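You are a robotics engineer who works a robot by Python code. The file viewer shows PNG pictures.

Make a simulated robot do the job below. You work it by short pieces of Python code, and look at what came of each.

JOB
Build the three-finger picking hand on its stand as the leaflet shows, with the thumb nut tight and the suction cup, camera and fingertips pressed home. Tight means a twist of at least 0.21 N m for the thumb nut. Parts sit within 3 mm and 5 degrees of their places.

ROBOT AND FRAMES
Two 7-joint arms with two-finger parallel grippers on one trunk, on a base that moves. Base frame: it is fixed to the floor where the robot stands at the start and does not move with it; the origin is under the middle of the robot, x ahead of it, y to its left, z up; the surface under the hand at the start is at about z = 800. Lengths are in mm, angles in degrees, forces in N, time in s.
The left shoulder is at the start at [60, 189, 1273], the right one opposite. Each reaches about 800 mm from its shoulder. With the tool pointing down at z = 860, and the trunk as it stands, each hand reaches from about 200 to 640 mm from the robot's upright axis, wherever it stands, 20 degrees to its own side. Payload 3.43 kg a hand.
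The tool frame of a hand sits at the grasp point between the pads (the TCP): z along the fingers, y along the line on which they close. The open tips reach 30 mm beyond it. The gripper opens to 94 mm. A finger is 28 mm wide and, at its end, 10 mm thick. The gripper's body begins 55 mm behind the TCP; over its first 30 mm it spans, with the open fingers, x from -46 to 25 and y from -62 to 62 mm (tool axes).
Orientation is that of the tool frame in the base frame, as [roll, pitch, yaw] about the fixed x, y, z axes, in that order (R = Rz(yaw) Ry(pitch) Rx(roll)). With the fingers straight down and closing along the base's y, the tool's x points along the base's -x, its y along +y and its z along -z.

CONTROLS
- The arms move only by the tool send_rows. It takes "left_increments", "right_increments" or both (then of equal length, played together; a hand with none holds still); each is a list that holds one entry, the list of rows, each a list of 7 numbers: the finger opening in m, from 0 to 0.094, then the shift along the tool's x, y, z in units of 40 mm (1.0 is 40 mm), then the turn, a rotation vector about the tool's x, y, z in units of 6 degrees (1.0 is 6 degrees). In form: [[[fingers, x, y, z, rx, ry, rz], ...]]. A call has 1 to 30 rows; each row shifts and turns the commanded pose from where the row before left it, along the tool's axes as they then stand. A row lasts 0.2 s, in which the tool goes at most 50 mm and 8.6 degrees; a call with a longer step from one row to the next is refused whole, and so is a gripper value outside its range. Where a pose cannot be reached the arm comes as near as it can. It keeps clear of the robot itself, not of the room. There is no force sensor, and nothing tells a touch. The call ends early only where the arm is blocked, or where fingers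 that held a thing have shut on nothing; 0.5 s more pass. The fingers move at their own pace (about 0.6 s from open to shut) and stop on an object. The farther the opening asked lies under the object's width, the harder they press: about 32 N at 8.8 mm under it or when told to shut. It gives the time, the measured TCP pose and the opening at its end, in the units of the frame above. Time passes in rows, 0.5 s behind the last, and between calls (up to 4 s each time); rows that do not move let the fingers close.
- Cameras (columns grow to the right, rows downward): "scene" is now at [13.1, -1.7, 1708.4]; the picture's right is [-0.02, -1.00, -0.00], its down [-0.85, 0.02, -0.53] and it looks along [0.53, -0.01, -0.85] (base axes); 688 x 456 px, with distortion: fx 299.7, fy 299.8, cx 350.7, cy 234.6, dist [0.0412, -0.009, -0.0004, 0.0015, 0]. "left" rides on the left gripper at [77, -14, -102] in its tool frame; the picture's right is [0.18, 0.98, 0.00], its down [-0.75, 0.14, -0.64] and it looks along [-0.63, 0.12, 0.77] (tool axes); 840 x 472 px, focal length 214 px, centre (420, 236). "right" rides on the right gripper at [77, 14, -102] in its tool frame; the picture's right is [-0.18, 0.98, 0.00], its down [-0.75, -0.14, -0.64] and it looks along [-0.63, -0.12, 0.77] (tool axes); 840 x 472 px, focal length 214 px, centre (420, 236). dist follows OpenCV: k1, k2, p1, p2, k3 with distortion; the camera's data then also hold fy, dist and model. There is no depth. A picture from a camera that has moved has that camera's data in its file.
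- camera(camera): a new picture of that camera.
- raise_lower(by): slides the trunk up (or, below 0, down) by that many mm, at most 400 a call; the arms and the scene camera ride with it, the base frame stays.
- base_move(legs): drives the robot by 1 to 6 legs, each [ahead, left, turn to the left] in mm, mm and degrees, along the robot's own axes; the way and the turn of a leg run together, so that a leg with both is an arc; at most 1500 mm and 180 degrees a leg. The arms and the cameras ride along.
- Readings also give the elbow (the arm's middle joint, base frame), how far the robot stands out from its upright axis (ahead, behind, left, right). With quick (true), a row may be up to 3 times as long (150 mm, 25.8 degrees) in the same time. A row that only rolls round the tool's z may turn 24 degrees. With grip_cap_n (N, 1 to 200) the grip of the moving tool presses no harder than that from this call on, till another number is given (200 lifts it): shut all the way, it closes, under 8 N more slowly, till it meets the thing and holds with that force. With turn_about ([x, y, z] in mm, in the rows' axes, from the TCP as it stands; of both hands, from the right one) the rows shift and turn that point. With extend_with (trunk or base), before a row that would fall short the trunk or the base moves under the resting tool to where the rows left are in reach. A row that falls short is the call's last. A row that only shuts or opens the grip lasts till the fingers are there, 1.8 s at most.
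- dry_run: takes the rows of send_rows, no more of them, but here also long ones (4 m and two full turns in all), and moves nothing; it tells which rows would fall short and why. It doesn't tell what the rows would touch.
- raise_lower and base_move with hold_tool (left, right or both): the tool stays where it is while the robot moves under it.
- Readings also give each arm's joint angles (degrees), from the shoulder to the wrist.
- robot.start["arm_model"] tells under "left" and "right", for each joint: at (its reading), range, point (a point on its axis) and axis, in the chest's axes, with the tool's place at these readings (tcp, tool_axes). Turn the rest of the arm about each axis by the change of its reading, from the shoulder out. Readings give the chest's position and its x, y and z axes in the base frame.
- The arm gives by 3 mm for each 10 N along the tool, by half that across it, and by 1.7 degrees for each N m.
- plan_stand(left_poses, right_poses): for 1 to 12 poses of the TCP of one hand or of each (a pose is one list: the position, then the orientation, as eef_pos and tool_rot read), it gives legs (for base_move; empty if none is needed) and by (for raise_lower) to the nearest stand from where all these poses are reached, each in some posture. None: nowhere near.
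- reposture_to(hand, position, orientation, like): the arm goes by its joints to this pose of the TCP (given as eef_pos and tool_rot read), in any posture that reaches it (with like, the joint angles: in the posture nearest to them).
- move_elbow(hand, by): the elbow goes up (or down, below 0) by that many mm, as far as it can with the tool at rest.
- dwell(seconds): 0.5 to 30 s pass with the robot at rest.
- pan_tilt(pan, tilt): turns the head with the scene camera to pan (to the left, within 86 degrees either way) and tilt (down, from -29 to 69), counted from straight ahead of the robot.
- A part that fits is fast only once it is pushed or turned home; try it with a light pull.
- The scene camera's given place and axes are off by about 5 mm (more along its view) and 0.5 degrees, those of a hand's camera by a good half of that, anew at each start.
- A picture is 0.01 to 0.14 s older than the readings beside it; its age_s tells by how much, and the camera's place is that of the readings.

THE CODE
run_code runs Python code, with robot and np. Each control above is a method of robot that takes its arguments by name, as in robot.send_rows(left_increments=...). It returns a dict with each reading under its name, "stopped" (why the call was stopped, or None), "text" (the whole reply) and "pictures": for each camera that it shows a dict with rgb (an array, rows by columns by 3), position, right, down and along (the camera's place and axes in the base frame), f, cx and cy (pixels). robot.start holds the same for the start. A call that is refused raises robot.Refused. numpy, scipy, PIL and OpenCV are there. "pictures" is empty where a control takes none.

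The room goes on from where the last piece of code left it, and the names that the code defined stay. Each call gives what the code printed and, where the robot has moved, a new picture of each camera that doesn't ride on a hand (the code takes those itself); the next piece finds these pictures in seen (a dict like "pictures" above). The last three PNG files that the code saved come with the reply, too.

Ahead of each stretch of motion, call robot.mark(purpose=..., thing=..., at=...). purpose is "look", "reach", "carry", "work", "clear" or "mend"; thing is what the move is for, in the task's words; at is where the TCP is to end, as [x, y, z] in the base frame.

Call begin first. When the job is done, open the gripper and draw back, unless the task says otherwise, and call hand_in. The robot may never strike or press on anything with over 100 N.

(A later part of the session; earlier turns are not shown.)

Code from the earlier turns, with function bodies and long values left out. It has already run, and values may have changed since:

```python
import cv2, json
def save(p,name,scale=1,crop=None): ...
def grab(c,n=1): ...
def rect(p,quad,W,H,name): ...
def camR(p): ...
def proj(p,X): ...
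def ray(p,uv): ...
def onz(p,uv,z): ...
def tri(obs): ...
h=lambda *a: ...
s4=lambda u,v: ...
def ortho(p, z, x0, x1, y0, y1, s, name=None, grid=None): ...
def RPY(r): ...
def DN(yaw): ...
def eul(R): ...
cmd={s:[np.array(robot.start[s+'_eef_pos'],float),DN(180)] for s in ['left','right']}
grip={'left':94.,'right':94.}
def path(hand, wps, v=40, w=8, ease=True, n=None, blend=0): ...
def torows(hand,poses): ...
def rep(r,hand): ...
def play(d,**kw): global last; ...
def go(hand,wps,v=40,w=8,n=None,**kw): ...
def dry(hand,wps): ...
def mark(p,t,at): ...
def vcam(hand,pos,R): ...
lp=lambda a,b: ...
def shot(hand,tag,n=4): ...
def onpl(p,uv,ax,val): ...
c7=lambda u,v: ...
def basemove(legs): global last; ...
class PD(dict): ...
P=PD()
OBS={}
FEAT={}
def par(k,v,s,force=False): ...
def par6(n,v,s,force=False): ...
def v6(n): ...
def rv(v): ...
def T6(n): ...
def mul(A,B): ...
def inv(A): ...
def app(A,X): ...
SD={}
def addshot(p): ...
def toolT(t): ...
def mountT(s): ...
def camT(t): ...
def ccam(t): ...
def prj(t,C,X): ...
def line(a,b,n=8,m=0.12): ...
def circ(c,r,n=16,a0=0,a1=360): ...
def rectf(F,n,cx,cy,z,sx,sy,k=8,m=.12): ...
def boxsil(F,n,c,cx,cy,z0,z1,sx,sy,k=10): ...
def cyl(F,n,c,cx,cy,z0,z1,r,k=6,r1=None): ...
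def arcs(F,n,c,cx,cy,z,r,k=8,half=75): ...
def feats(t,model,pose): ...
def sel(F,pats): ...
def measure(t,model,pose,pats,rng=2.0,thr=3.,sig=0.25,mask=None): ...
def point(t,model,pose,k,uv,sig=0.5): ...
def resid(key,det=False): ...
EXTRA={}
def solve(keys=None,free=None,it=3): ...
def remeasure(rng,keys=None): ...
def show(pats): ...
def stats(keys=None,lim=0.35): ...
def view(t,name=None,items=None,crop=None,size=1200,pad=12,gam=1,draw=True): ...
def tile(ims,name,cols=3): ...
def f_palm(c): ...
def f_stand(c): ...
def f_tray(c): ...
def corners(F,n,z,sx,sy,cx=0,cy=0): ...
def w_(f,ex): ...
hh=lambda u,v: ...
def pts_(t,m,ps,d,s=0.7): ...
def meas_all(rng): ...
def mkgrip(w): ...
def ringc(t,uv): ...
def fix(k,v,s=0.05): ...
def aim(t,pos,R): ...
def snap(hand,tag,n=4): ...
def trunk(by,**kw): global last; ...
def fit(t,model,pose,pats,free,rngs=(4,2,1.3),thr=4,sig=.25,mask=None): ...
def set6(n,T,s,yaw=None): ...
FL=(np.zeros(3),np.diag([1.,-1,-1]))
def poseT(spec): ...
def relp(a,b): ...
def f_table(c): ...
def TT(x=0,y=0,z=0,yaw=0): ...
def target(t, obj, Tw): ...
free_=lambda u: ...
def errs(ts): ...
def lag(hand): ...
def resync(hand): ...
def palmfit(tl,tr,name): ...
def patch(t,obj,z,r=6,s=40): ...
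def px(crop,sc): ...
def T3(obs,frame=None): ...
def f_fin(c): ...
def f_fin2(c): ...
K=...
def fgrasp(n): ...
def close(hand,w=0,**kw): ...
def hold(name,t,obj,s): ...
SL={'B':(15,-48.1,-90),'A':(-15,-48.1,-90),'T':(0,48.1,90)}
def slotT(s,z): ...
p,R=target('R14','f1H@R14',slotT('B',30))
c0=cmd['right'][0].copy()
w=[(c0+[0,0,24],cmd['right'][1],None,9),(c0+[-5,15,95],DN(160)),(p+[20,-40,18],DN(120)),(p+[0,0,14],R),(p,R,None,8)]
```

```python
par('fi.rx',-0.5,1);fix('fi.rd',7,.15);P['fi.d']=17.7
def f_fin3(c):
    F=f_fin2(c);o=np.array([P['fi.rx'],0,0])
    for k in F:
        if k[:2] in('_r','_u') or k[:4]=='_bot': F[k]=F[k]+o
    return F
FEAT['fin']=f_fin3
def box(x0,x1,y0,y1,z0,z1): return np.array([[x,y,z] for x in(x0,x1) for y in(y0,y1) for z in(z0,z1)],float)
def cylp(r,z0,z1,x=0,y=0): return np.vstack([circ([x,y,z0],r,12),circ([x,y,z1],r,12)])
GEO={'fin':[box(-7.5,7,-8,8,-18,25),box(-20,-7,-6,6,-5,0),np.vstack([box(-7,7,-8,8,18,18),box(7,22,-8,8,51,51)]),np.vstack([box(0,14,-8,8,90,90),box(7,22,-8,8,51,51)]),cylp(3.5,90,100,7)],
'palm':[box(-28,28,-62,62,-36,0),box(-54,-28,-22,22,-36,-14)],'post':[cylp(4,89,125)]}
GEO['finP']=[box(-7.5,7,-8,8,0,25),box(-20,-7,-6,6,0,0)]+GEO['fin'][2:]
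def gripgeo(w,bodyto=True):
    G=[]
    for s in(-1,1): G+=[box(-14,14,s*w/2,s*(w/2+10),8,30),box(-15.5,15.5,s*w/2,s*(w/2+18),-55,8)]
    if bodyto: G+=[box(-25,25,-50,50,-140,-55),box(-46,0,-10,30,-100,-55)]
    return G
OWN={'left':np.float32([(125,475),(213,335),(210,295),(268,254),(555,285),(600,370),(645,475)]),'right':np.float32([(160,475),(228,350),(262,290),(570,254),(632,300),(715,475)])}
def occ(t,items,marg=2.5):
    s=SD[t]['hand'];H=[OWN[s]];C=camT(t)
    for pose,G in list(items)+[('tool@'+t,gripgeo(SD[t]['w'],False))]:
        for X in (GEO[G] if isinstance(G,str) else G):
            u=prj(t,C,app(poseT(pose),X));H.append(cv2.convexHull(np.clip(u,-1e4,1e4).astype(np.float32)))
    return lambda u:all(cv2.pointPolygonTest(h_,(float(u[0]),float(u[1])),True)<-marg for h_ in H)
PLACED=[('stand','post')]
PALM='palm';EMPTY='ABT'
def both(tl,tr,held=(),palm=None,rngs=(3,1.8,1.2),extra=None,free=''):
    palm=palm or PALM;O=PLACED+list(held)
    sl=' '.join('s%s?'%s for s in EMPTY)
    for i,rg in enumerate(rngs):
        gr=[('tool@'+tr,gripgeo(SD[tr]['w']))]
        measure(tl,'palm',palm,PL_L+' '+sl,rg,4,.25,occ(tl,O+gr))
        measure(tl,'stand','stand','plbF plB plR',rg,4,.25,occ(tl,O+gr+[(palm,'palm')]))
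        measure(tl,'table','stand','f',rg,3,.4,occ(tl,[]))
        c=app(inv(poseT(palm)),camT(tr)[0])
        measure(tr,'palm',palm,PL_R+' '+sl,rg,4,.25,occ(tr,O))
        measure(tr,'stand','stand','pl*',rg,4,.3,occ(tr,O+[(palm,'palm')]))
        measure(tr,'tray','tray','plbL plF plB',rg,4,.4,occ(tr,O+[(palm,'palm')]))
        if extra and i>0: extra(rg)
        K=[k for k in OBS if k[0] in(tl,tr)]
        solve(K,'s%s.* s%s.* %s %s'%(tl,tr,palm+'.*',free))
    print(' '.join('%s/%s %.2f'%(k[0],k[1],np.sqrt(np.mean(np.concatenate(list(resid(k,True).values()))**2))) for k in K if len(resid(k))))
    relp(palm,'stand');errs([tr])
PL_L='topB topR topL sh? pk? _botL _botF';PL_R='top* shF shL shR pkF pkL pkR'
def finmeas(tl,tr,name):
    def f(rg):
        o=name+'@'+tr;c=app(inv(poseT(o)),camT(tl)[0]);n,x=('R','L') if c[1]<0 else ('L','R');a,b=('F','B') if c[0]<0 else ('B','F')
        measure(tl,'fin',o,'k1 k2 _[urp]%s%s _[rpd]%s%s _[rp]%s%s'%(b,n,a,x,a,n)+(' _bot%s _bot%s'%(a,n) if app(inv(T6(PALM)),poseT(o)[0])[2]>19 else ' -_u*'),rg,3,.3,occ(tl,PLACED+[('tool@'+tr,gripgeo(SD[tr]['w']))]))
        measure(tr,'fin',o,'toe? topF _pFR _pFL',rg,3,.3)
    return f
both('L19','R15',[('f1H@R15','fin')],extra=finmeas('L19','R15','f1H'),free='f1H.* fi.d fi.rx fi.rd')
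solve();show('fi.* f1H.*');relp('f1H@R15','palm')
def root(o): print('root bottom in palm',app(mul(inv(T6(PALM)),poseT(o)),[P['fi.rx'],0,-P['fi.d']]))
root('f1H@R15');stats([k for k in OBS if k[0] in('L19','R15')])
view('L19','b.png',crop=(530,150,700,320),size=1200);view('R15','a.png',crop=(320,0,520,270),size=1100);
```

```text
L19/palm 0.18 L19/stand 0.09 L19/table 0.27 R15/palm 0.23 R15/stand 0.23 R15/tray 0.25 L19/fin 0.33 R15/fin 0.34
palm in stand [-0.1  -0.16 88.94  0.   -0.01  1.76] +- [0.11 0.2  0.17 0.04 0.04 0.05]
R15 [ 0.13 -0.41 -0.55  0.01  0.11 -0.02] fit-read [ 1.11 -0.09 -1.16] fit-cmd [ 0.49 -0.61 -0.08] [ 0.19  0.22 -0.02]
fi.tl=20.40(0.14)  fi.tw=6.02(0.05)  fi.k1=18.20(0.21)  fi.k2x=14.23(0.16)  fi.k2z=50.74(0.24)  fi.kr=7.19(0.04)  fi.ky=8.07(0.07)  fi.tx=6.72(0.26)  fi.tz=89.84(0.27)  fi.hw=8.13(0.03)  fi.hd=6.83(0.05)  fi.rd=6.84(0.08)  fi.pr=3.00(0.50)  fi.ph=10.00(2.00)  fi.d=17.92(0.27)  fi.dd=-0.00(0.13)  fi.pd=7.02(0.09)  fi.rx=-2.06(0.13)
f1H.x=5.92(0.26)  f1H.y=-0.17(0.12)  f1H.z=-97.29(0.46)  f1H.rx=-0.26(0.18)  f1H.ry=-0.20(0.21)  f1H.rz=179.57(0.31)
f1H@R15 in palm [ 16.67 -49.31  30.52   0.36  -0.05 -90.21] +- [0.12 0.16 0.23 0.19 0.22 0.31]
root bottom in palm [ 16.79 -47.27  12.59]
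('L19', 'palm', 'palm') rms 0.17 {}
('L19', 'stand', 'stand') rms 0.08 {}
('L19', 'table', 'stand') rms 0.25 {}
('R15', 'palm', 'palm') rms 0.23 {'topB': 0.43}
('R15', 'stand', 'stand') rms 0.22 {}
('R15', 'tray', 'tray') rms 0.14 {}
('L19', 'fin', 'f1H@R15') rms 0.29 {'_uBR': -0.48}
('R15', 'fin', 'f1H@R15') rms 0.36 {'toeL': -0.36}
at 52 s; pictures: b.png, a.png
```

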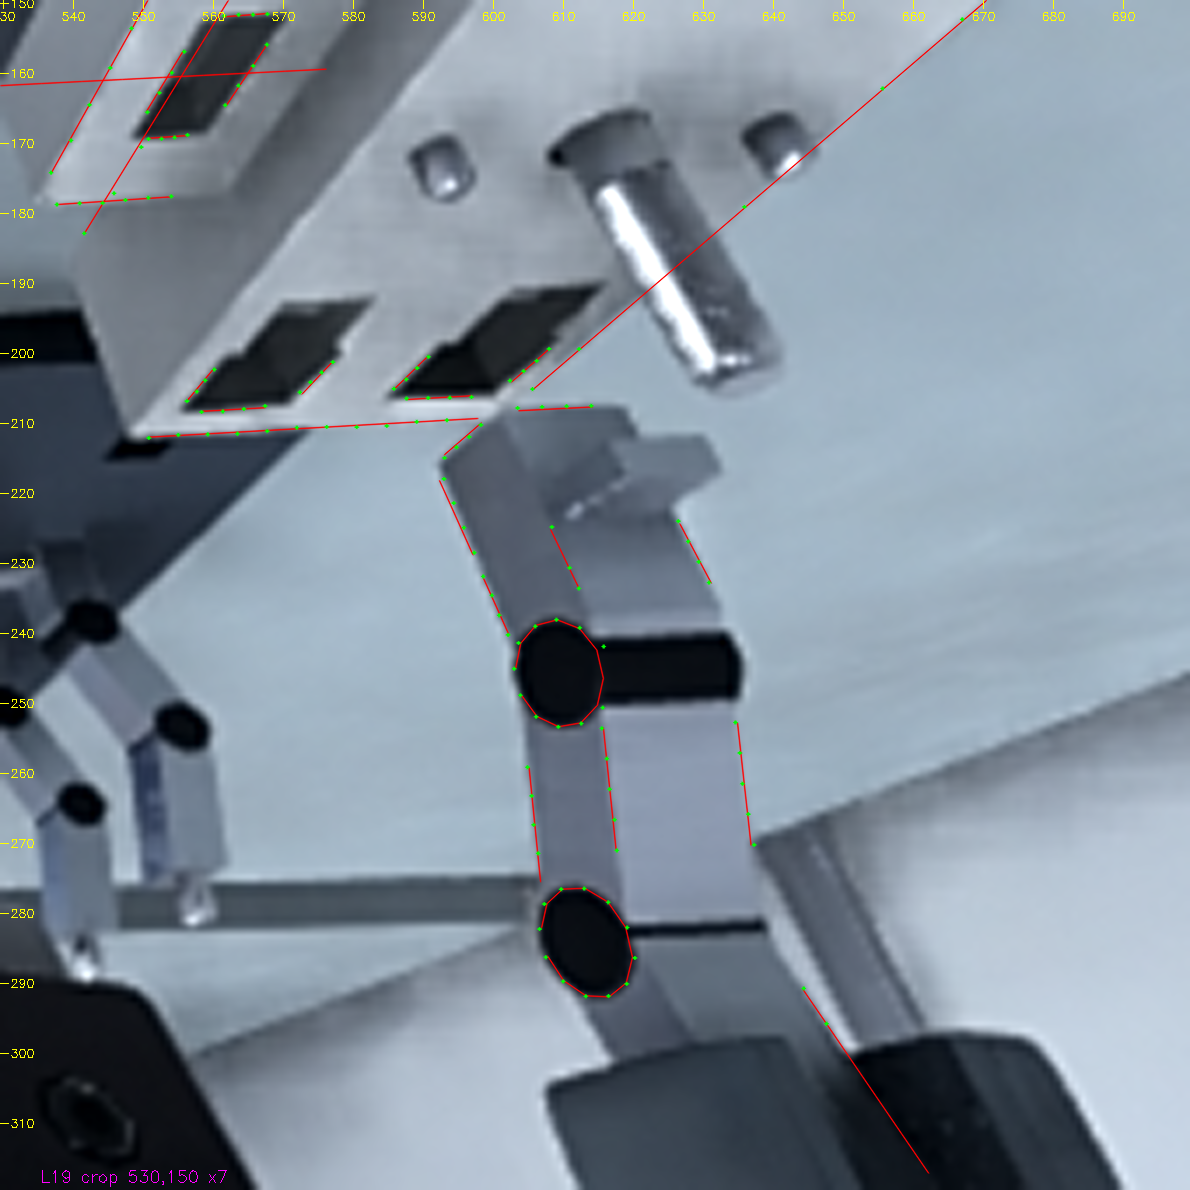

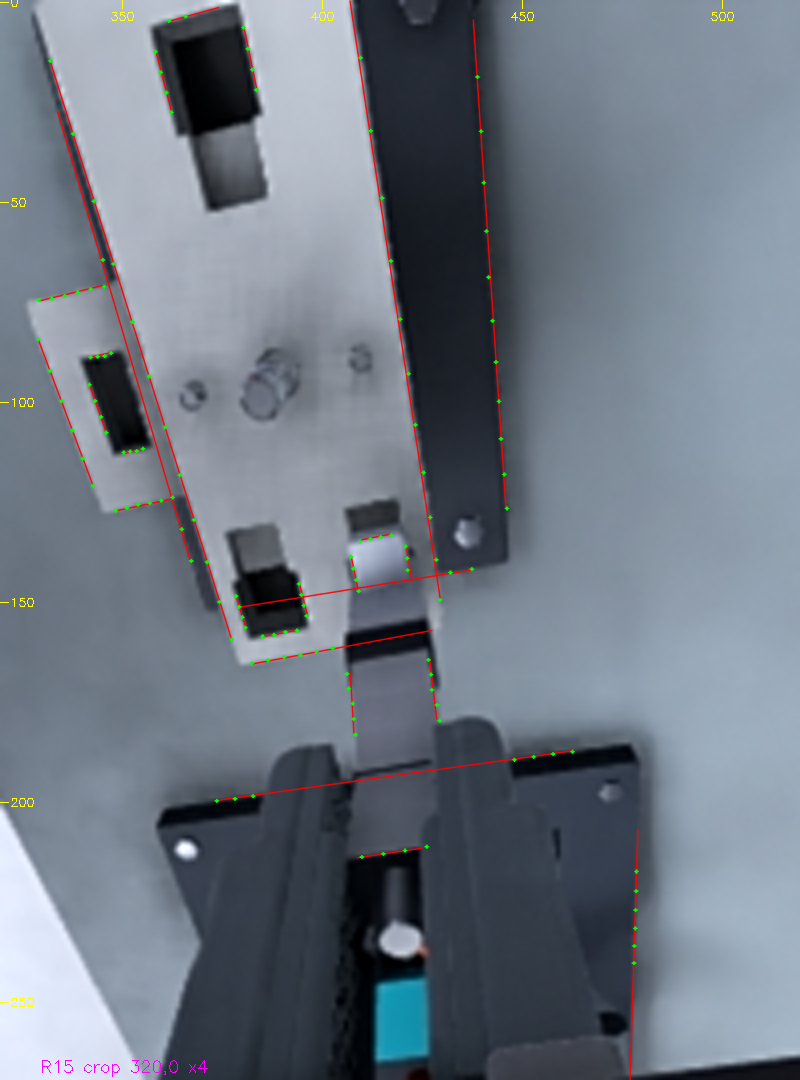

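```python
CNT=[20]
def snaps(n=4):
    CNT[0]+=1;tl,tr='L%d'%CNT[0],'R%d'%CNT[0];snap('left',tl,n);snap('right',tr,n);return tl,tr
def drop(*ts):
    for k in [k for k in OBS if k[0] in ts]: del OBS[k]
def rootp(o): return app(mul(inv(T6(PALM)),poseT(o)),[P['fi.rx'],0,-P['fi.d']])
def nudge(d,v=3,lat_first=True,frame=None):
    d=T6(frame or PALM)[1]@np.array(d,float);c0=cmd['right'][0]
    w=[(c0+[d[0],d[1],d[2]*.45],None,None,v),(c0+d,None,None,v)] if lat_first else [(c0+d,None,None,v)]
    return go('right',w)
def fincheck(name):
    tl,tr=snaps();o=name+'@'+tr
    both(tl,tr,[(o,'fin')],extra=finmeas(tl,tr,name));relp(o,PALM);q=rootp(o);print('ROOT',q);return tl,tr,q
q=rootp('f1H@R15');d=np.array([15.0,-48.1,2.5])-q
mark('carry','finger',cmd['right'][0]+[0,0,-30.5])
nudge(d,3)
tl,tr,q=fincheck('f1H')
```

```text
right t 53.7 pos [ 458.   152.1 1012.3] rot [179.8, 0.4, 95.4] w 14.8 | read-cmd [ 0.48 -0.23 -0.73] [0.04 0.07 0.02] stopped None
L21/palm 0.20 L21/stand 0.06 L21/table 0.24 R21/palm 0.21 R21/stand 0.21 R21/tray 0.15 L21/fin 0.32 R21/fin 0.35
palm in stand [-0.15 -0.31 88.98 -0.    0.01  1.77] +- [0.11 0.21 0.17 0.04 0.04 0.05]
R21 [-0.49 -0.26 -0.36  0.01  0.09  0.  ] fit-read [-0.81 -0.23 -0.62] fit-cmd [-0.33 -0.46 -1.35] [0.17 0.19 0.02]
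f1H@R21 in palm [ 14.1  -49.83  19.07   0.36  -0.07 -90.19] +- [0.05 0.06 0.09 0.06 0.07 0.04]
ROOT [ 14.22 -47.79   1.14]
at 54 s; pictures: scene
```

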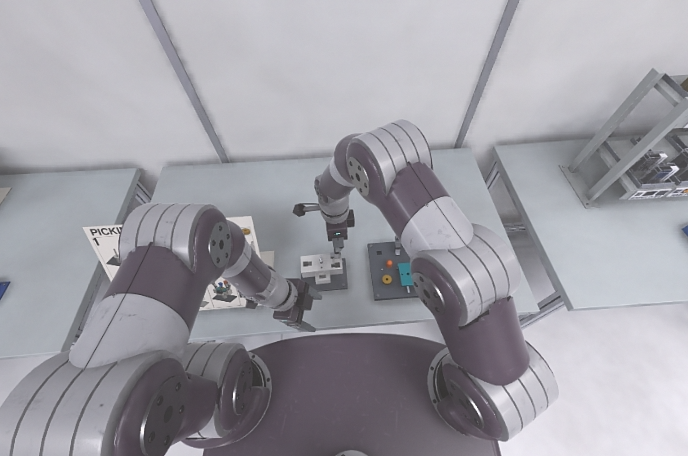

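```python
drop(tl,tr)
nudge([15-q[0],-48.1-q[1],0],3,False)
tl,tr,q=fincheck('f1H')
```

```text
right t 54.2 pos [ 457.5  154.  1012.1] rot [179.9, 0.4, 95.4] w 14.8 | read-cmd [-0.83  1.91 -0.93] [0.03 0.17 0.02] stopped None
L22/palm 0.22 L22/stand 0.05 L22/table 0.24 R22/palm 0.21 R22/stand 0.19 R22/tray 0.18 L22/fin 0.25 R22/fin 0.34
palm in stand [-0.17 -0.19 88.99 -0.    0.02  1.76] +- [0.11 0.21 0.17 0.04 0.04 0.05]
R22 [ 0.37 -0.76  0.49  0.01  0.02 -0.02] fit-read [ 0.72 -1.29 -0.44] fit-cmd [-0.1   0.62 -1.37] [0.07 0.24 0.  ]
f1H@R22 in palm [ 15.13 -49.36  19.02   0.3   -0.15 -90.19] +- [0.05 0.06 0.1  0.06 0.07 0.04]
ROOT [ 15.23 -47.34   1.09]
at 54 s; pictures: scene
```

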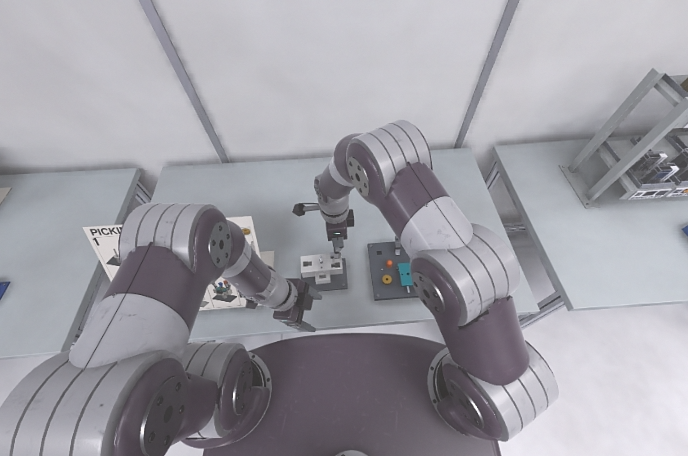

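```python
drop(tl,tr)
def radtan(frame=None):
    e=cmd['right'][0][:2]-np.array([70,-64]);e=np.r_[e/np.linalg.norm(e),0];e=T6(frame or PALM)[1].T@e;return e,np.array([-e[1],e[0],0])
er,et=radtan();nudge(-0.33*er-0.75*et,3,False)
tl,tr,q=fincheck('f1H')
```

```text
right t 54.7 pos [ 457.8  151.3 1011.1] rot [179.8, 0.3, 95.4] w 14.8 | read-cmd [-0.6   0.02 -1.93] [0.14 0.08 0.02] stopped None
L23/palm 0.16 L23/stand 0.06 L23/table 0.24 R23/palm 0.19 R23/stand 0.20 R23/tray 0.15 L23/fin 0.21 R23/fin 0.35
palm in stand [-0.08 -0.33 88.86 -0.    0.03  1.75] +- [0.11 0.21 0.17 0.04 0.04 0.05]
R23 [-0.44 -0.76  0.31 -0.01  0.08 -0.  ] fit-read [ 0.47 -0.14  0.3 ] fit-cmd [-0.14 -0.12 -1.63] [ 0.16  0.19 -0.02]
f1H@R23 in palm [ 15.06 -50.62  18.91   0.36  -0.07 -90.2 ] +- [0.05 0.06 0.1  0.06 0.07 0.04]
ROOT [ 15.18 -48.58   0.98]
at 55 s; pictures: scene
```

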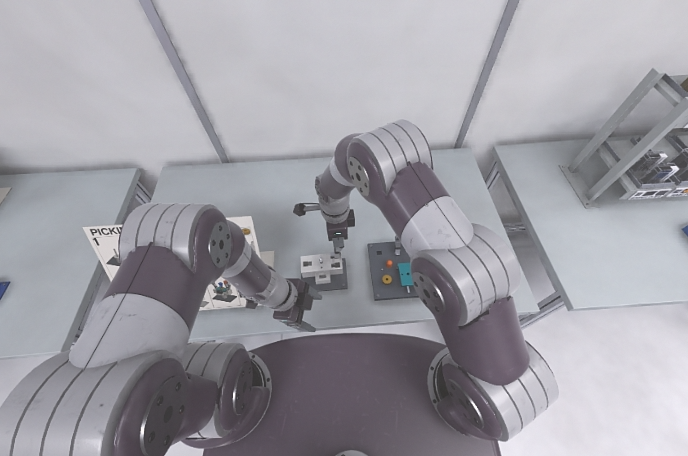

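```python
drop(tl,tr)
c0=cmd['right'][0]+T6(PALM)[1]@[-.12,.33,0];R=cmd['right'][1]
play({'right':[(c0,R,0)]+[(c0-[0,0,z],R,0) for z in (0.6,1.4,2.5,4)]})
tl,tr,q=fincheck('f1H')
```

```text
right t 56.2 pos [ 459.4  152.2 1008.6] rot [179.9, 0.7, 95.4] w 14.8 | read-cmd [ 1.14  0.6  -0.43] [-0.26  0.15  0.02] stopped None
L24/palm 0.20 L24/stand 0.06 L24/table 0.20 R24/palm 0.19 R24/stand 0.20 R24/tray 0.13 L24/fin 0.21 R24/fin 0.35
palm in stand [-0.06 -0.29 88.84 -0.01  0.02  1.68] +- [0.11 0.21 0.17 0.04 0.04 0.05]
R24 [-1.51 -0.48  0.48  0.02  0.11  0.02] fit-read [-1.47 -0.58 -0.37] fit-cmd [-0.33  0.02 -0.79] [-0.17  0.26 -0.  ]
f1H@R24 in palm [ 14.63 -50.7   15.73   0.27  -0.39 -90.11] +- [0.05 0.06 0.1  0.06 0.07 0.04]
ROOT [ 14.72 -48.76  -2.21]
at 56 s; pictures: scene
```

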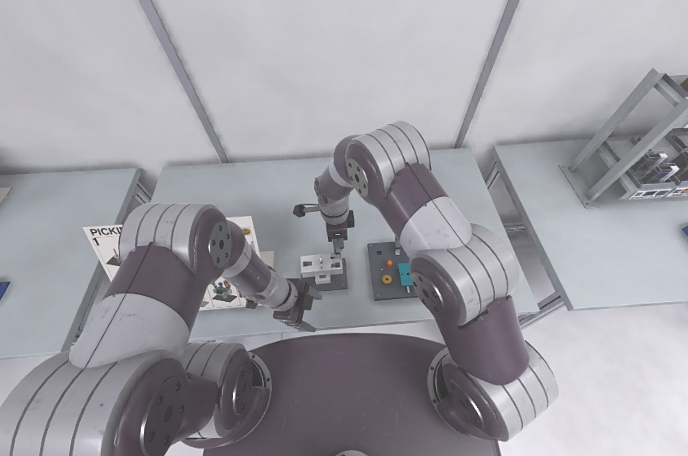

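```python
drop(tl,tr)
c0=cmd['right'][0].copy();R=cmd['right'][1];Rn=rv([0,0,-1.6])@R;ex=T6('stand')[1][:,0]
mark('carry','finger',c0-[0,0,17]-2.4*ex)
go('right',[(c0-[0,0,14],R,None,4),(c0-[0,0,14.6]-2.4*ex,Rn,None,1.5),(c0-[0,0,17]-2.2*ex,Rn,None,2.5)])
NP=[0]
def newpalm():
    global PALM
    NP[0]+=1;n='palm_%d'%NP[0];set6(n,T6(PALM),[.5,.5,.1,.03,.03,2]);PALM=n
newpalm();EMPTY='AT';GEO['finF']=GEO['fin']
tl,tr,q=fincheck('f1H')
view(tl,'b.png',crop=(530,150,700,320),size=1000,draw=False);
```

```text
right t 58.0 pos [456.3 151.6 994.3] rot [179.8, 0.7, 93.7] w 14.8 | read-cmd [0.24 0.13 2.27] [-0.25  0.05 -0.08] stopped None
L25/palm 0.22 L25/stand 0.07 L25/table 0.22 R25/palm 0.21 R25/stand 0.07 R25/tray 0.29 L25/fin 0.26 R25/fin 0.38
palm_1 in stand [-0.19 -0.15 88.85  0.02  0.03  0.22] +- [0.09 0.18 0.09 0.03 0.03 0.05]
R25 [-0.27 -0.12 -0.62  0.    0.05 -0.07] fit-read [-0.11  0.04 -1.1 ] fit-cmd [0.13 0.18 1.17] [-0.26  0.14 -0.18]
f1H@R25 in palm_1 [ 14.67 -50.51   0.71   0.39  -0.53 -90.43] +- [0.05 0.05 0.09 0.05 0.06 0.04]
ROOT [ 14.81 -48.61 -17.24]
at 58 s; pictures: scene, b.png
```

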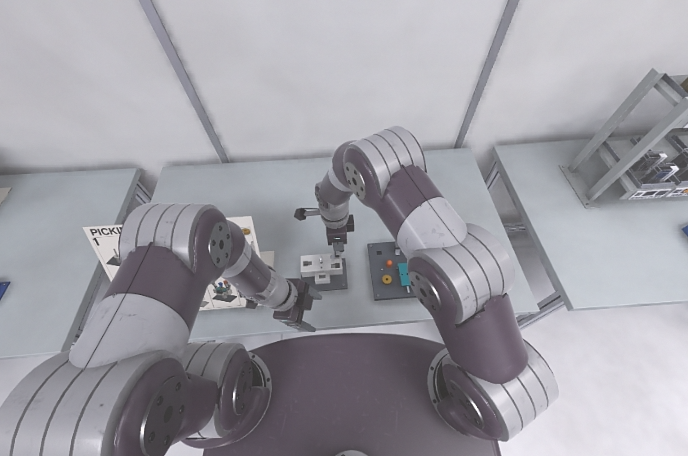

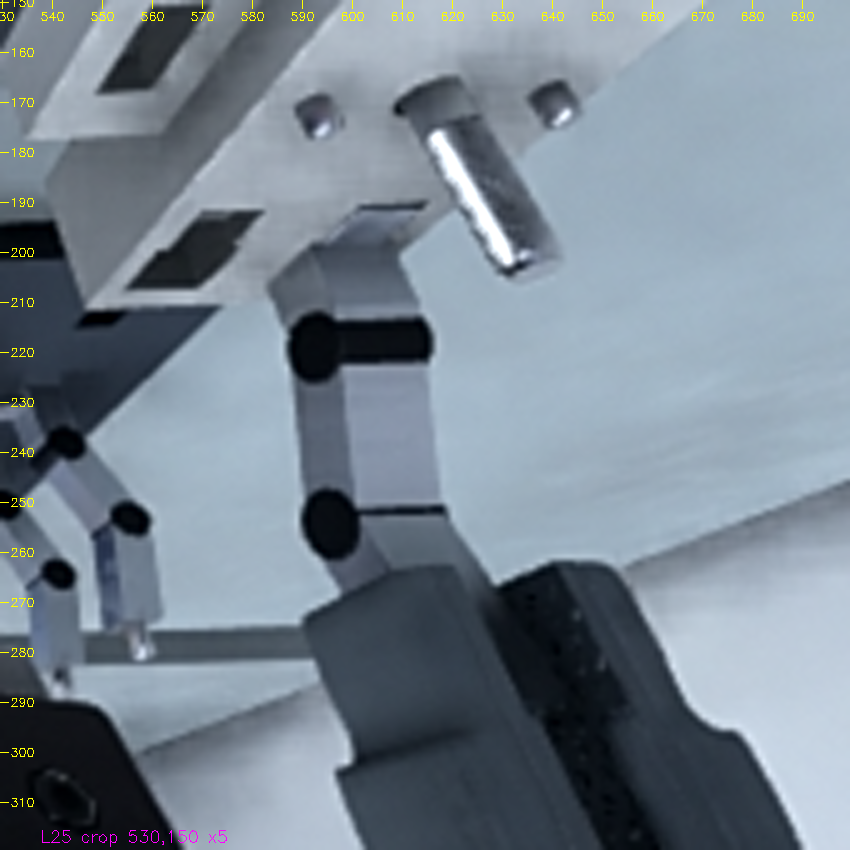

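```python
def onplane(t,uv,pose,ax,val):
    C=mul(inv(poseT(pose)),camT(t));d=C[1]@np.array([(uv[0]-419.5)/214,(uv[1]-235.5)/214,1]);return C[0]+d*(val-C[0][ax])/d[ax]
a=px((530,150),5)
for uv in [(563,562),(615,567),(690,712),(738,735)]: print(onplane(tl,a(*uv),'tool@'+tr,0,14))
a=px((340,110),6)
for uv in [(598,415),(692,412),(728,533),(782,535),(592,565),(310,466),(235,475),(198,615),(130,642)]: print(onplane('R14',a(*uv),'tool@R14',0,14))
drop(tl,tr)
c0=cmd['right'][0]+[0,0,1.2];R=cmd['right'][1]
mark('clear','finger',c0+[0,0,45])
play({'right':[(c0,R,0),(c0,R,28)]})
def fgrasp(n,dz=9): return app(T6(n),[6,0,P['fi.tz']+dz]),DN(183.5)
p,Rg=aim('R14',*fgrasp('f2',19))
mark('reach','finger',p+[0,0,28])
go('right',[(c0+[0,0,40],R,28,16),(c0+[8,-25,52],rv([0,0,12])@R),(p+[-3,10,75],rv([0,0,-8])@Rg),(p+[0,0,28],Rg,30,20)],v=35)
tl,tr=snaps()
view(tr,'a.png',items=[('fin','f2','toe? top? _pF*')],crop=(340,110,500,270),size=900);view(tl,'b.png',items=[],crop=(530,150,700,320),size=1000);
```

```text
[14.    9.54 29.46]
[14.   17.5  28.27]
[14.   16.59  3.59]
[14.   21.83 -0.17]
[14.   15.78 29.6 ]
[14.   25.34 26.49]
[14.   25.35  1.87]
[14.   29.77  0.1 ]
[14.   13.07  0.24]
[ 14.   -15.84  29.54]
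[ 14.   -24.51  30.57]
[ 14.   -23.97   2.69]
[ 14.   -30.07  -0.08]
right t 58.8 pos [456.5 153.1 992.8] rot [-179.9, 0.7, 93.7] w 28.1 | read-cmd [ 0.44  1.63 -0.43] [-0.27  0.35 -0.08] stopped None
right t 62.7 pos [525.5 -40.2 961.2] rot [-179.9, -0.4, -176.4] w 31.2 | read-cmd [ 1.7  -1.32  0.1 ] [-0.02  0.38  0.03] stopped None
at 63 s; pictures: scene, a.png, b.png
```

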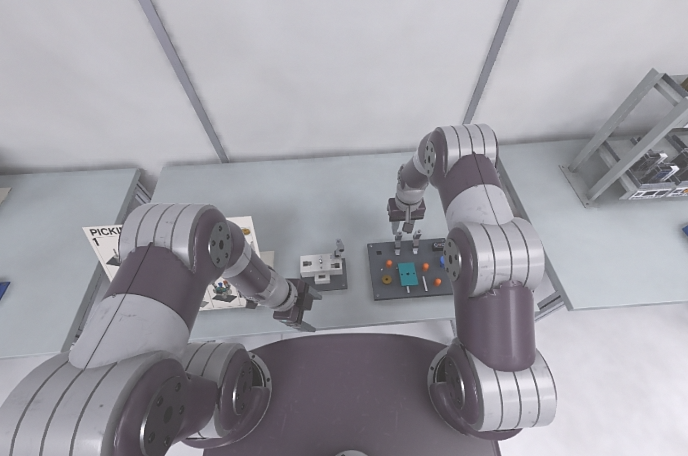

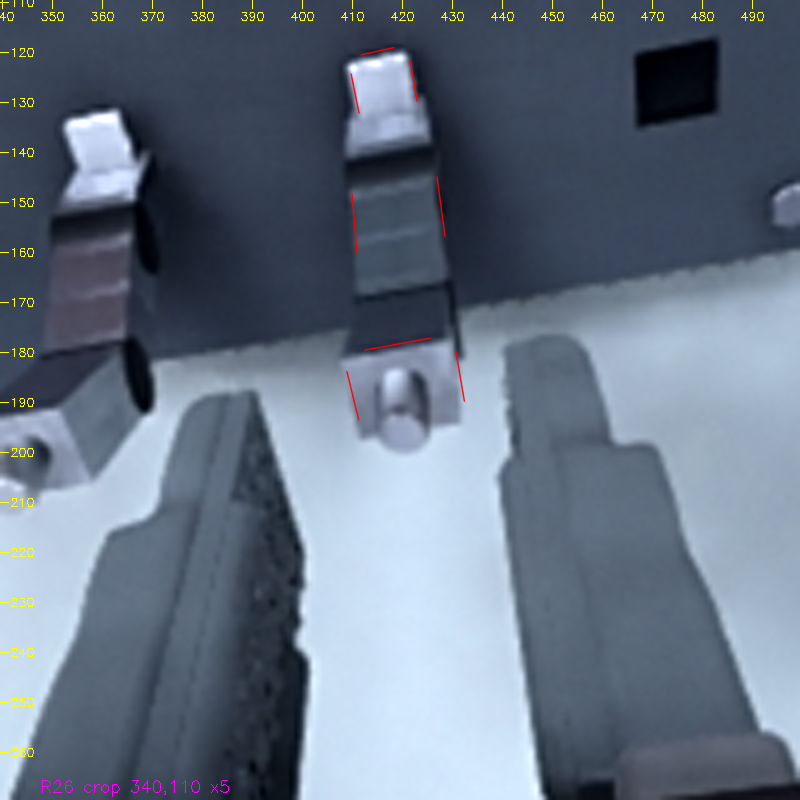

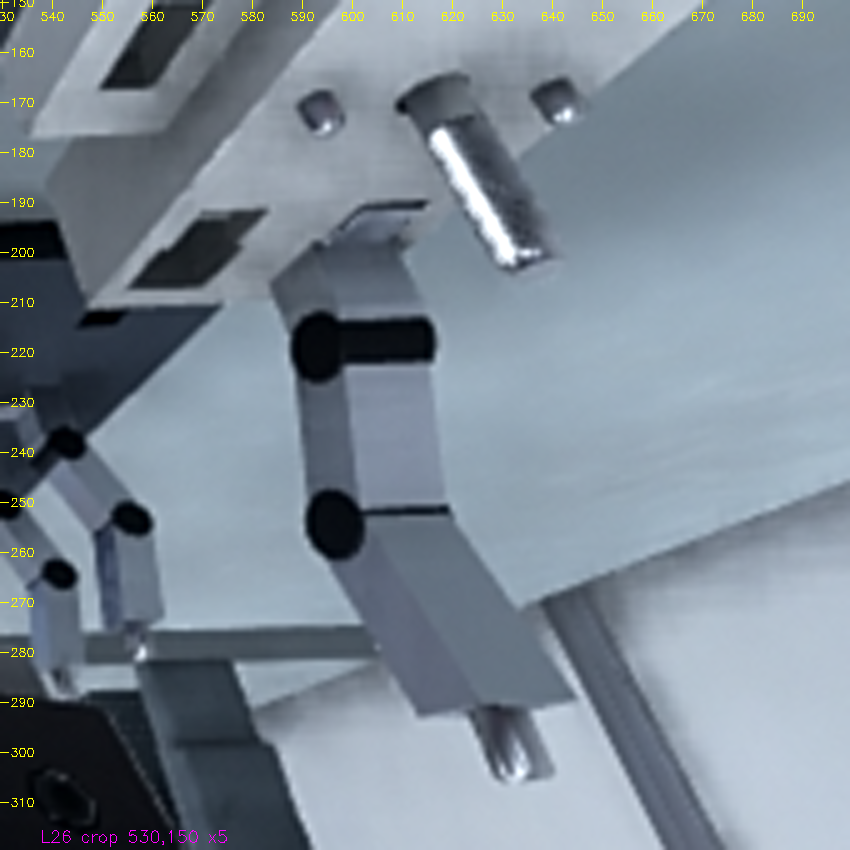

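```python
def gripgeo(w,bodyto=True):
    G=[]
    for s in(-1,1): G+=[box(-14,14,s*w/2,s*(w/2+10.5),0,30),box(-15,15,s*(w/2-1),s*(w/2+15.5),-55,1)]
    if bodyto: G+=[box(-25,25,-50,50,-140,-55),box(-46,0,-10,30,-100,-55)]
    return G
def leftonly(tl,held=(),extra=None,free='',rngs=(2,1.2)):
    O=PLACED+list(held);sl=' '.join('s%s?'%s for s in EMPTY)
    for rg in rngs:
        measure(tl,'palm',PALM,PL_L+' '+sl,rg,4,.25,occ(tl,O));measure(tl,'stand','stand','plbF plB plR',rg,4,.25,occ(tl,O+[(PALM,'palm')]));measure(tl,'table','stand','f',rg,3,.4,occ(tl,[]))
        if extra: extra(rg)
        solve([k for k in OBS if k[0]==tl],'s%s.* %s.* %s'%(tl,PALM,free))
    relp(PALM,'stand')
def placedfin(tl,names,held=()):
    def ex(rg):
        for n in names:
            c=app(inv(poseT(n)),camT(tl)[0]);s,x=('R','L') if c[1]<0 else ('L','R');a,b=('F','B') if c[0]<0 else ('B','F')
            front=[o for o in PLACED if o[0]!=n and not(o[0]=='fB') and not(n=='fT')]
            measure(tl,'fin',n,'k1 k2 _[rpd]%s%s _[rpd]%s%s _[pd]%s%s'%(b,s,a,x,a,s),rg,3,.3,occ(tl,front+list(held)))
    leftonly(tl,held,ex,' '.join(n+'.*' for n in names),(2.5,1.5,1.2))
    for n in names: relp(n,PALM);print(' peg',app(mul(inv(T6('stand')),T6(n)),[P['fi.tx'],0,P['fi.tz']]))
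def addfin(s):
    set6('f'+s,mul(slotT(s,0.6),TT(2.3,0,0)),[.3,.3,1,1,1,1]);PLACED.append(('f'+s,'finP'))
newpalm();addfin('B');placedfin(tl,['fB'])
def pickfin(n,tr,dz):
    fit(tr,'fin',n,'toe? top? _pFR _pFL','s%s.*'%tr,rngs=(2.5,1.2))
    measure(tr,'tray','tray','plL plB plR plbL',1.5,4,.3,occ(tr,[(x,'fin') for x in('f2','f3')]));solve([k for k in OBS if k[0]==tr],'s%s.*'%tr);errs([tr])
    G=fgrasp(n,dz);p,R=aim(tr,*G);mark('reach','finger',p)
    ps=path('right',[(p,R,30)],v=14);ps+=[(p,R,30),(p,R,0)];play({'right':ps})
    set6(n+'H',mul(inv(mul(G,FL)),T6(n)),[1.2,.2,1.2,.2,.5,.3]);fix(n+'H.y',-.1,.15);fix(n+'H.rx',-.1,.2);fix(n+'H.rz',180 if P[n+'H.rz']>0 else -180,.3)
pickfin('f2',tr,13)
p,R=target('R21','f2H@R21',mul(slotT('A',24),TT(2.3,0,0)));c0=cmd['right'][0].copy()
w=[(c0+[0,0,22],cmd['right'][1],None,10),(c0+[-20,20,95],DN(160)),(p+[-3,-65,18],DN(108)),(p+[-4,-30,16],R),(p+[-1,0,13],R,None,14),(p,R,None,6)]
dry('right',w);mark('carry','finger',p)
go('right',w,v=35)
def fincheck(name,free=False):
    tl,tr=snaps();o=name+'@'+tr
    both(tl,tr,[(o,'fin')],extra=finmeas(tl,tr,name),free=name+'.*' if free else '',rngs=(3,2.5,1.5,1.2) if free else (3,1.8,1.2));relp(o,PALM);q=rootp(o);print('ROOT',q);return tl,tr,q
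def finmeas(tl,tr,name):
    def f(rg):
        o=name+'@'+tr;c=app(inv(poseT(o)),camT(tl)[0]);n,x=('R','L') if c[1]<0 else ('L','R');a,b=('F','B') if c[0]<0 else ('B','F')
        measure(tl,'fin',o,'k1 k2 _[urp]%s%s _[rpd]%s%s _[rp]%s%s'%(b,n,a,x,a,n)+(' _bot%s _bot%s'%(a,n) if app(inv(T6(PALM)),poseT(o)[0])[2]>19 else ' -_u*'),rg,3,.3,occ(tl,[('tool@'+tr,gripgeo(SD[tr]['w']))]))
        measure(tr,'fin',o,'toe? topF _pFR _pFL',rg,3,.3)
    return f
tl,tr,q=fincheck('f2H',True);show('f2H.*')
view(tl,'b.png',crop=(530,150,700,320),size=1100);view(tr,'a.png',crop=(320,0,520,270),size=1100);
```

```text
palm_2 in stand [-0.12  0.27 88.86  0.01  0.03  0.37] +- [0.13 0.22 0.09 0.03 0.03 0.07]
fB in palm_2 [ 15.24 -51.35   0.35  -0.08  -0.22 -90.8 ] +- [0.24 0.25 0.2  0.45 0.52 0.36]
 peg [ 15.58 -57.38 179.06]
('R26', 'fin', 'f2') rms 0.19 {}
R26 [-0.95  0.51  0.33 -0.03  0.03  0.07] fit-read [-1.16  0.71 -0.75] fit-cmd [ 0.53 -0.61 -0.65] [-0.1   0.4   0.11]
right t 64.4 pos [521.2 -37.6 926.6] rot [179.6, 0.0, -176.4] w 15.2 | read-cmd [-0.76  0.37  0.04] [0.3  0.42 0.21] stopped None
every row is in reach
right t 68.8 pos [ 429.4  147.9 1023.4] rot [-179.8, 0.6, 95.0] w 15.2 | read-cmd [ 0.36 -0.8   0.05] [-0.15  0.25 -0.05] stopped None
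L27/palm 0.25 L27/stand 0.05 L27/table 0.21 R27/palm 0.19 R27/stand 0.23 R27/tray 0.17 L27/fin 0.32 R27/fin 0.35
palm_2 in stand [-0.42 -0.23 88.88  0.01  0.04  0.26] +- [0.09 0.21 0.09 0.03 0.03 0.06]
R27 [-0.73  0.11 -0.1   0.    0.06  0.09] fit-read [-0.23  0.34 -0.98] fit-cmd [ 0.13 -0.46 -0.93] [-0.18  0.31  0.03]
f2H@R27 in palm_2 [-13.77 -52.63  23.86  -0.27  -0.51 -88.38] +- [0.09 0.12 0.12 0.12 0.13 0.23]
ROOT [-13.91 -50.74   5.92]
f2H.x=5.35(0.12)  f2H.y=0.51(0.07)  f2H.z=-103.33(0.23)  f2H.rx=0.03(0.11)  f2H.ry=-0.13(0.11)  f2H.rz=-179.82(0.22)
at 69 s; pictures: scene, b.png, a.png
```

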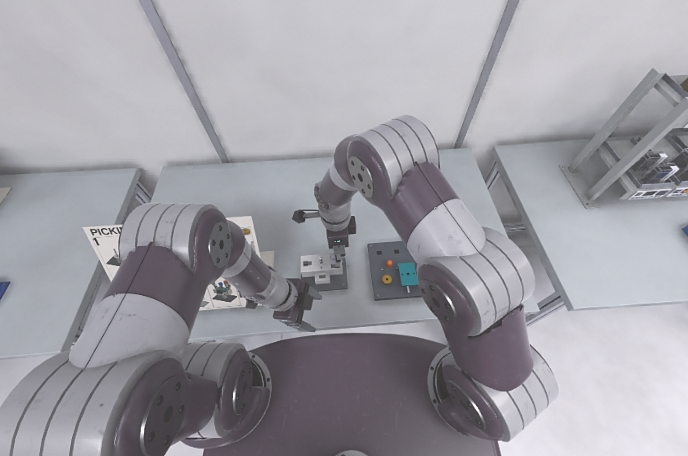

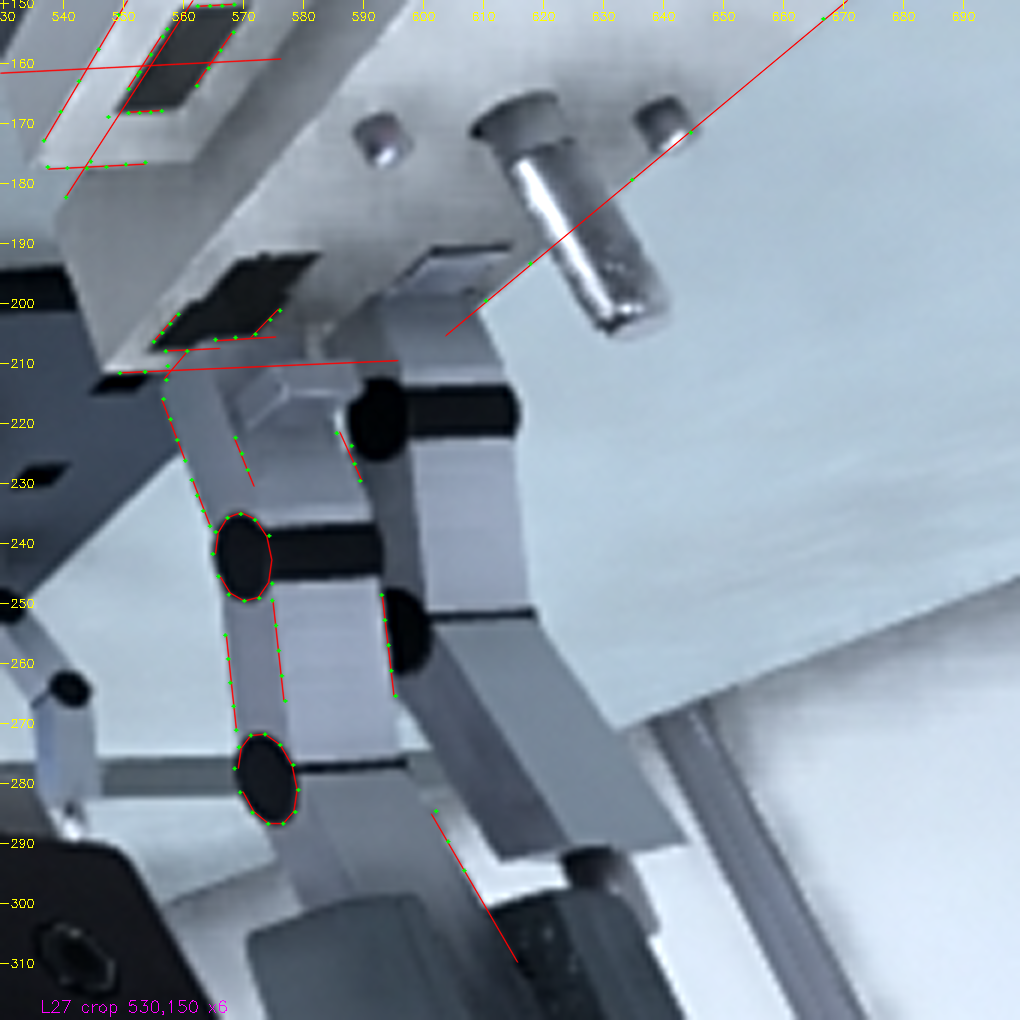

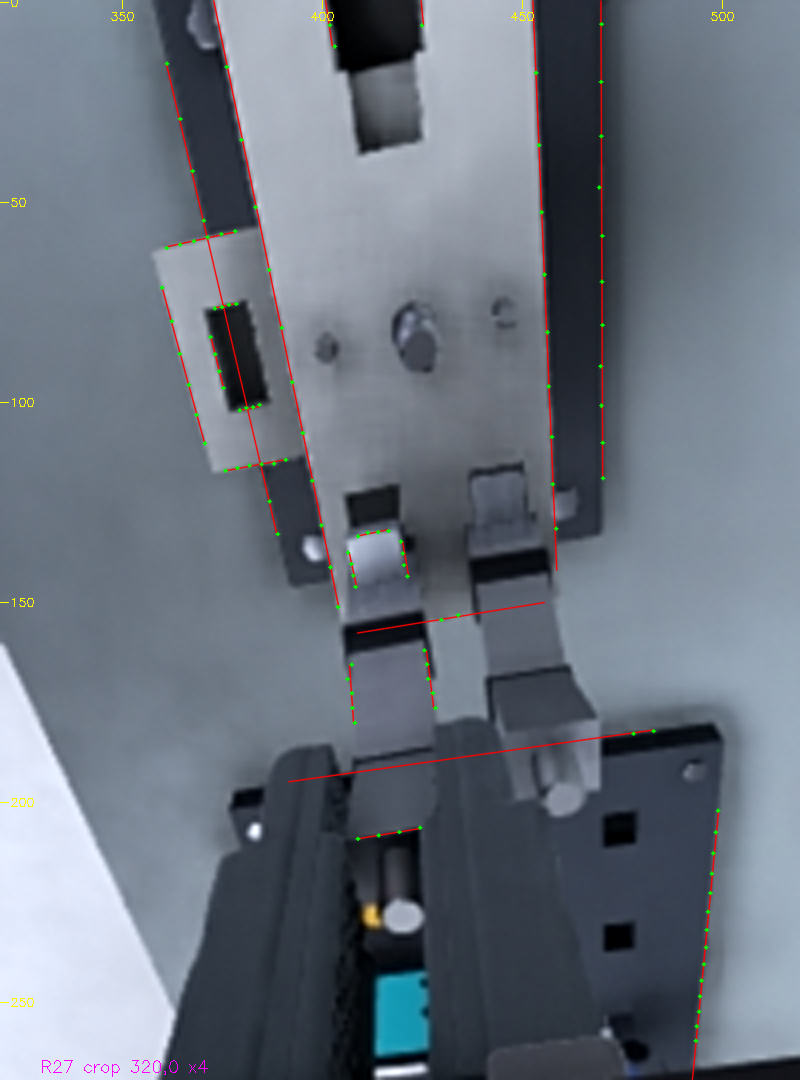

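```python
def slotT(s,z): return mul(T6(PALM),TT(SL[s][0],SL[s][1],z,SL[s][2]))
set6('fB',mul(slotT('B',0.6),TT(2.3,0,0)),[.3,.3,1,1,1,1])
stats([k for k in OBS if k[0] in(tl,tr)],.25)
tile([view(tr,crop=(390,115,450,240),size=1100),view('R21' if 0 else 'R15',crop=(390,115,450,240),size=1100)],'a.png')
```

```text
('L27', 'palm', 'palm_2') rms 0.25 {'_botF': 0.33, 'sAB': 0.33}
('L27', 'stand', 'stand') rms 0.05 {}
('L27', 'table', 'stand') rms 0.21 {}
('R27', 'palm', 'palm_2') rms 0.19 {'sTF': -0.39, 'sTB': -0.4}
('R27', 'stand', 'stand') rms 0.23 {}
('R27', 'tray', 'tray') rms 0.17 {}
('L27', 'fin', 'f2H@R27') rms 0.32 {'_dFL': -0.35, '_botF': 0.4}
('R27', 'fin', 'f2H@R27') rms 0.35 {'toeL': -0.47}
at 69 s; pictures: a.png
```

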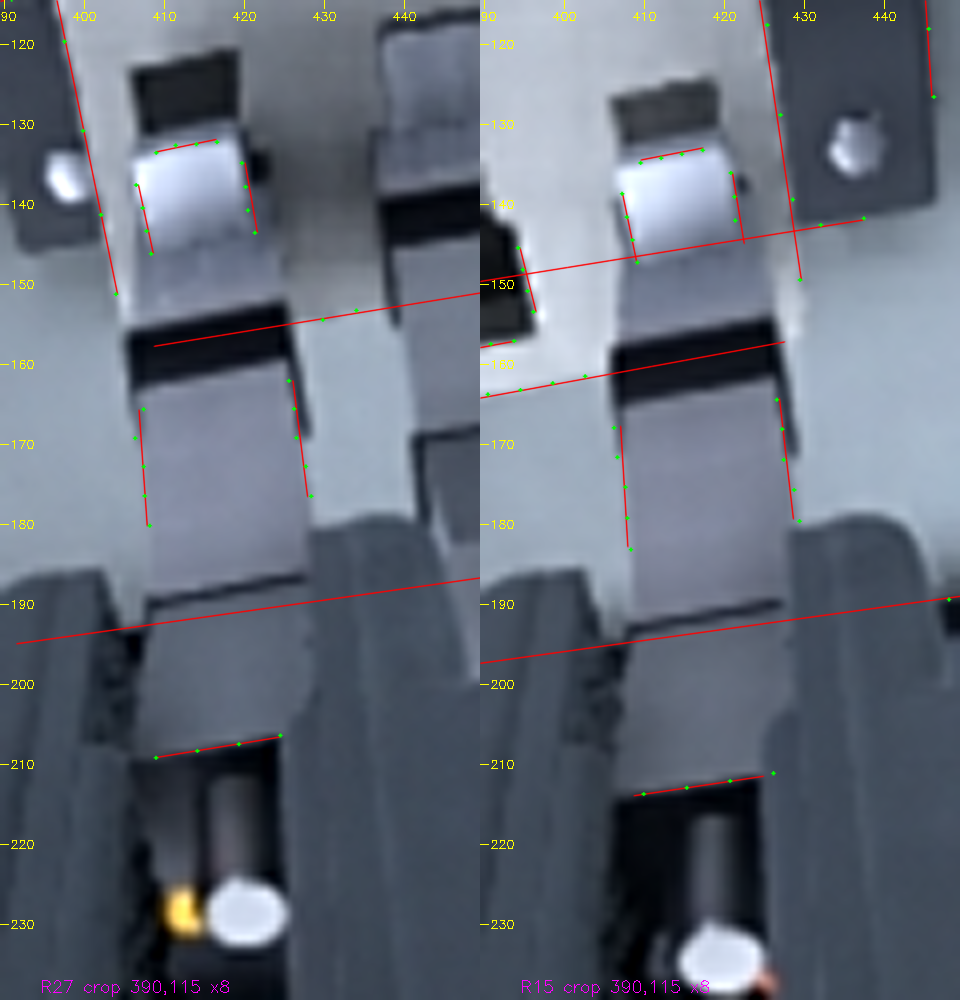

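```python
def correct(o,key,goal,dyaw=0,v=2,frame=None,gain=0.9):
    Fm=T6(frame or PALM);K=app(poseT(o),key);G=app(Fm,goal);tcp=toolT(o.split('@')[1])[0]
    Rz=rv([0,0,dyaw]);K2=tcp+Rz@(K-tcp);d=G-K2;d[:2]*=gain;c0=cmd['right'][0];R=Rz@cmd['right'][1]
    return go('right',[(c0+[d[0],d[1],d[2]*.6],R,None,v),(c0+d,R,None,v)])
RK=lambda:[P['fi.rx'],0,-P['fi.d']]
correct('f2H@'+tr,RK(),[-15,-48.45,1.6],-1.65)
tl,tr,q=fincheck('f2H')
```

```text
right t 69.7 pos [ 428.   150.7 1019.5] rot [-179.7, 0.3, 93.4] w 15.2 | read-cmd [0.23 0.04 0.46] [ 0.16  0.38 -0.  ] stopped None
L28/palm 0.26 L28/stand 0.06 L28/table 0.23 R28/palm 0.16 R28/stand 0.22 R28/tray 0.16 L28/fin 0.29 R28/fin 0.39
palm_2 in stand [-0.39 -0.07 88.87  0.02  0.04  0.27] +- [0.09 0.21 0.09 0.03 0.03 0.06]
R28 [-0.66 -0.19  0.21  0.    0.08  0.06] fit-read [ 0.02 -0.35 -0.67] fit-cmd [ 0.26 -0.31 -0.2 ] [0.14 0.46 0.03]
f2H@R28 in palm_2 [-14.93 -50.03  20.32  -0.39  -0.21 -90.05] +- [0.07 0.06 0.1  0.05 0.07 0.06]
ROOT [-15.05 -48.03   2.39]
at 70 s; pictures: scene
```

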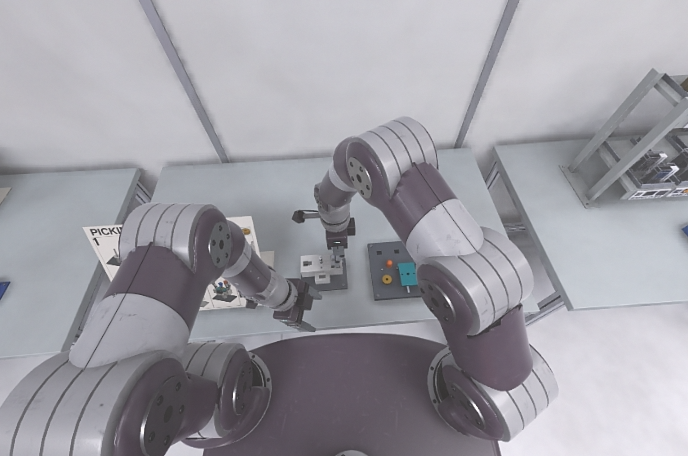

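```python
def enter(dxy,depth,frame=None):
    c0=cmd['right'][0]+T6(frame or PALM)[1]@[dxy[0],dxy[1],0];R=cmd['right'][1];n=max(3,int(np.ceil(depth/1.3)))
    play({'right':[(c0-[0,0,depth*((i+1)/n)**1.3],R,grip['right']) for i in range(n)]})
def down(d,v=4,**kw): return go('right',[(cmd['right'][0]-[0,0,d],None,None,v)],**kw)
drop(tl,tr);mark('carry','finger',cmd['right'][0]-[0,0,21])
enter([0.1,-0.25],5.3)
tl,tr,q=fincheck('f2H')
if q[2]<-1.2:
    drop(tl,tr);down(17.3+q[2]+1.0);newpalm();EMPTY='T';tl,tr,q=fincheck('f2H')
view(tl,'b.png',crop=(530,150,700,320),size=1000,draw=False);view(tr,'a.png',crop=(360,100,500,270),size=1000,draw=False);
```

```text
right t 71.3 pos [ 427.9  151.7 1013.4] rot [-179.7, 0.7, 93.4] w 15.2 | read-cmd [ 0.02  1.29 -0.34] [-0.24  0.35 -0.  ] stopped None
L29/palm 0.27 L29/stand 0.07 L29/table 0.23 R29/palm 0.20 R29/stand 0.27 R29/tray 0.18 L29/fin 0.29 R29/fin 0.36
palm_2 in stand [-0.38  0.14 88.86  0.03  0.04 -0.21] +- [0.09 0.19 0.08 0.03 0.03 0.06]
R29 [-0.34 -0.53  0.1  -0.04  0.13 -0.  ] fit-read [ 0.47 -0.82 -0.78] fit-cmd [ 0.48  0.47 -1.12] [-0.29  0.45 -0.09]
f2H@R29 in palm_2 [-14.16 -50.62  14.09  -0.41  -0.65 -89.68] +- [0.07 0.05 0.1  0.05 0.06 0.06]
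ROOT [-14.3  -48.76  -3.86]
right t 72.5 pos [427.  150.1 999.5] rot [-179.8, 0.5, 93.3] w 15.2 | read-cmd [-0.88 -0.31  0.2 ] [-0.04  0.26 -0.1 ] stopped None
L30/palm 0.22 L30/stand 0.06 L30/table 0.24 R30/palm 0.25 R30/stand 0.21 R30/tray 0.16 L30/fin 0.30 R30/fin 0.32
palm_3 in stand [-0.27  0.13 88.89  0.04  0.04 -0.19] +- [0.09 0.21 0.08 0.03 0.03 0.06]
R30 [-0.37 -0.37  0.16 -0.01  0.06  0.07] fit-read [ 0.47  0.19 -0.28] fit-cmd [-0.42 -0.12 -0.07] [-0.05  0.33 -0.06]
f2H@R30 in palm_3 [-14.98 -50.72   0.68  -0.28  -0.41 -89.67] +- [0.06 0.05 0.1  0.05 0.07 0.06]
ROOT [-15.07 -48.79 -17.26]
at 73 s; pictures: scene, b.png, a.png
```

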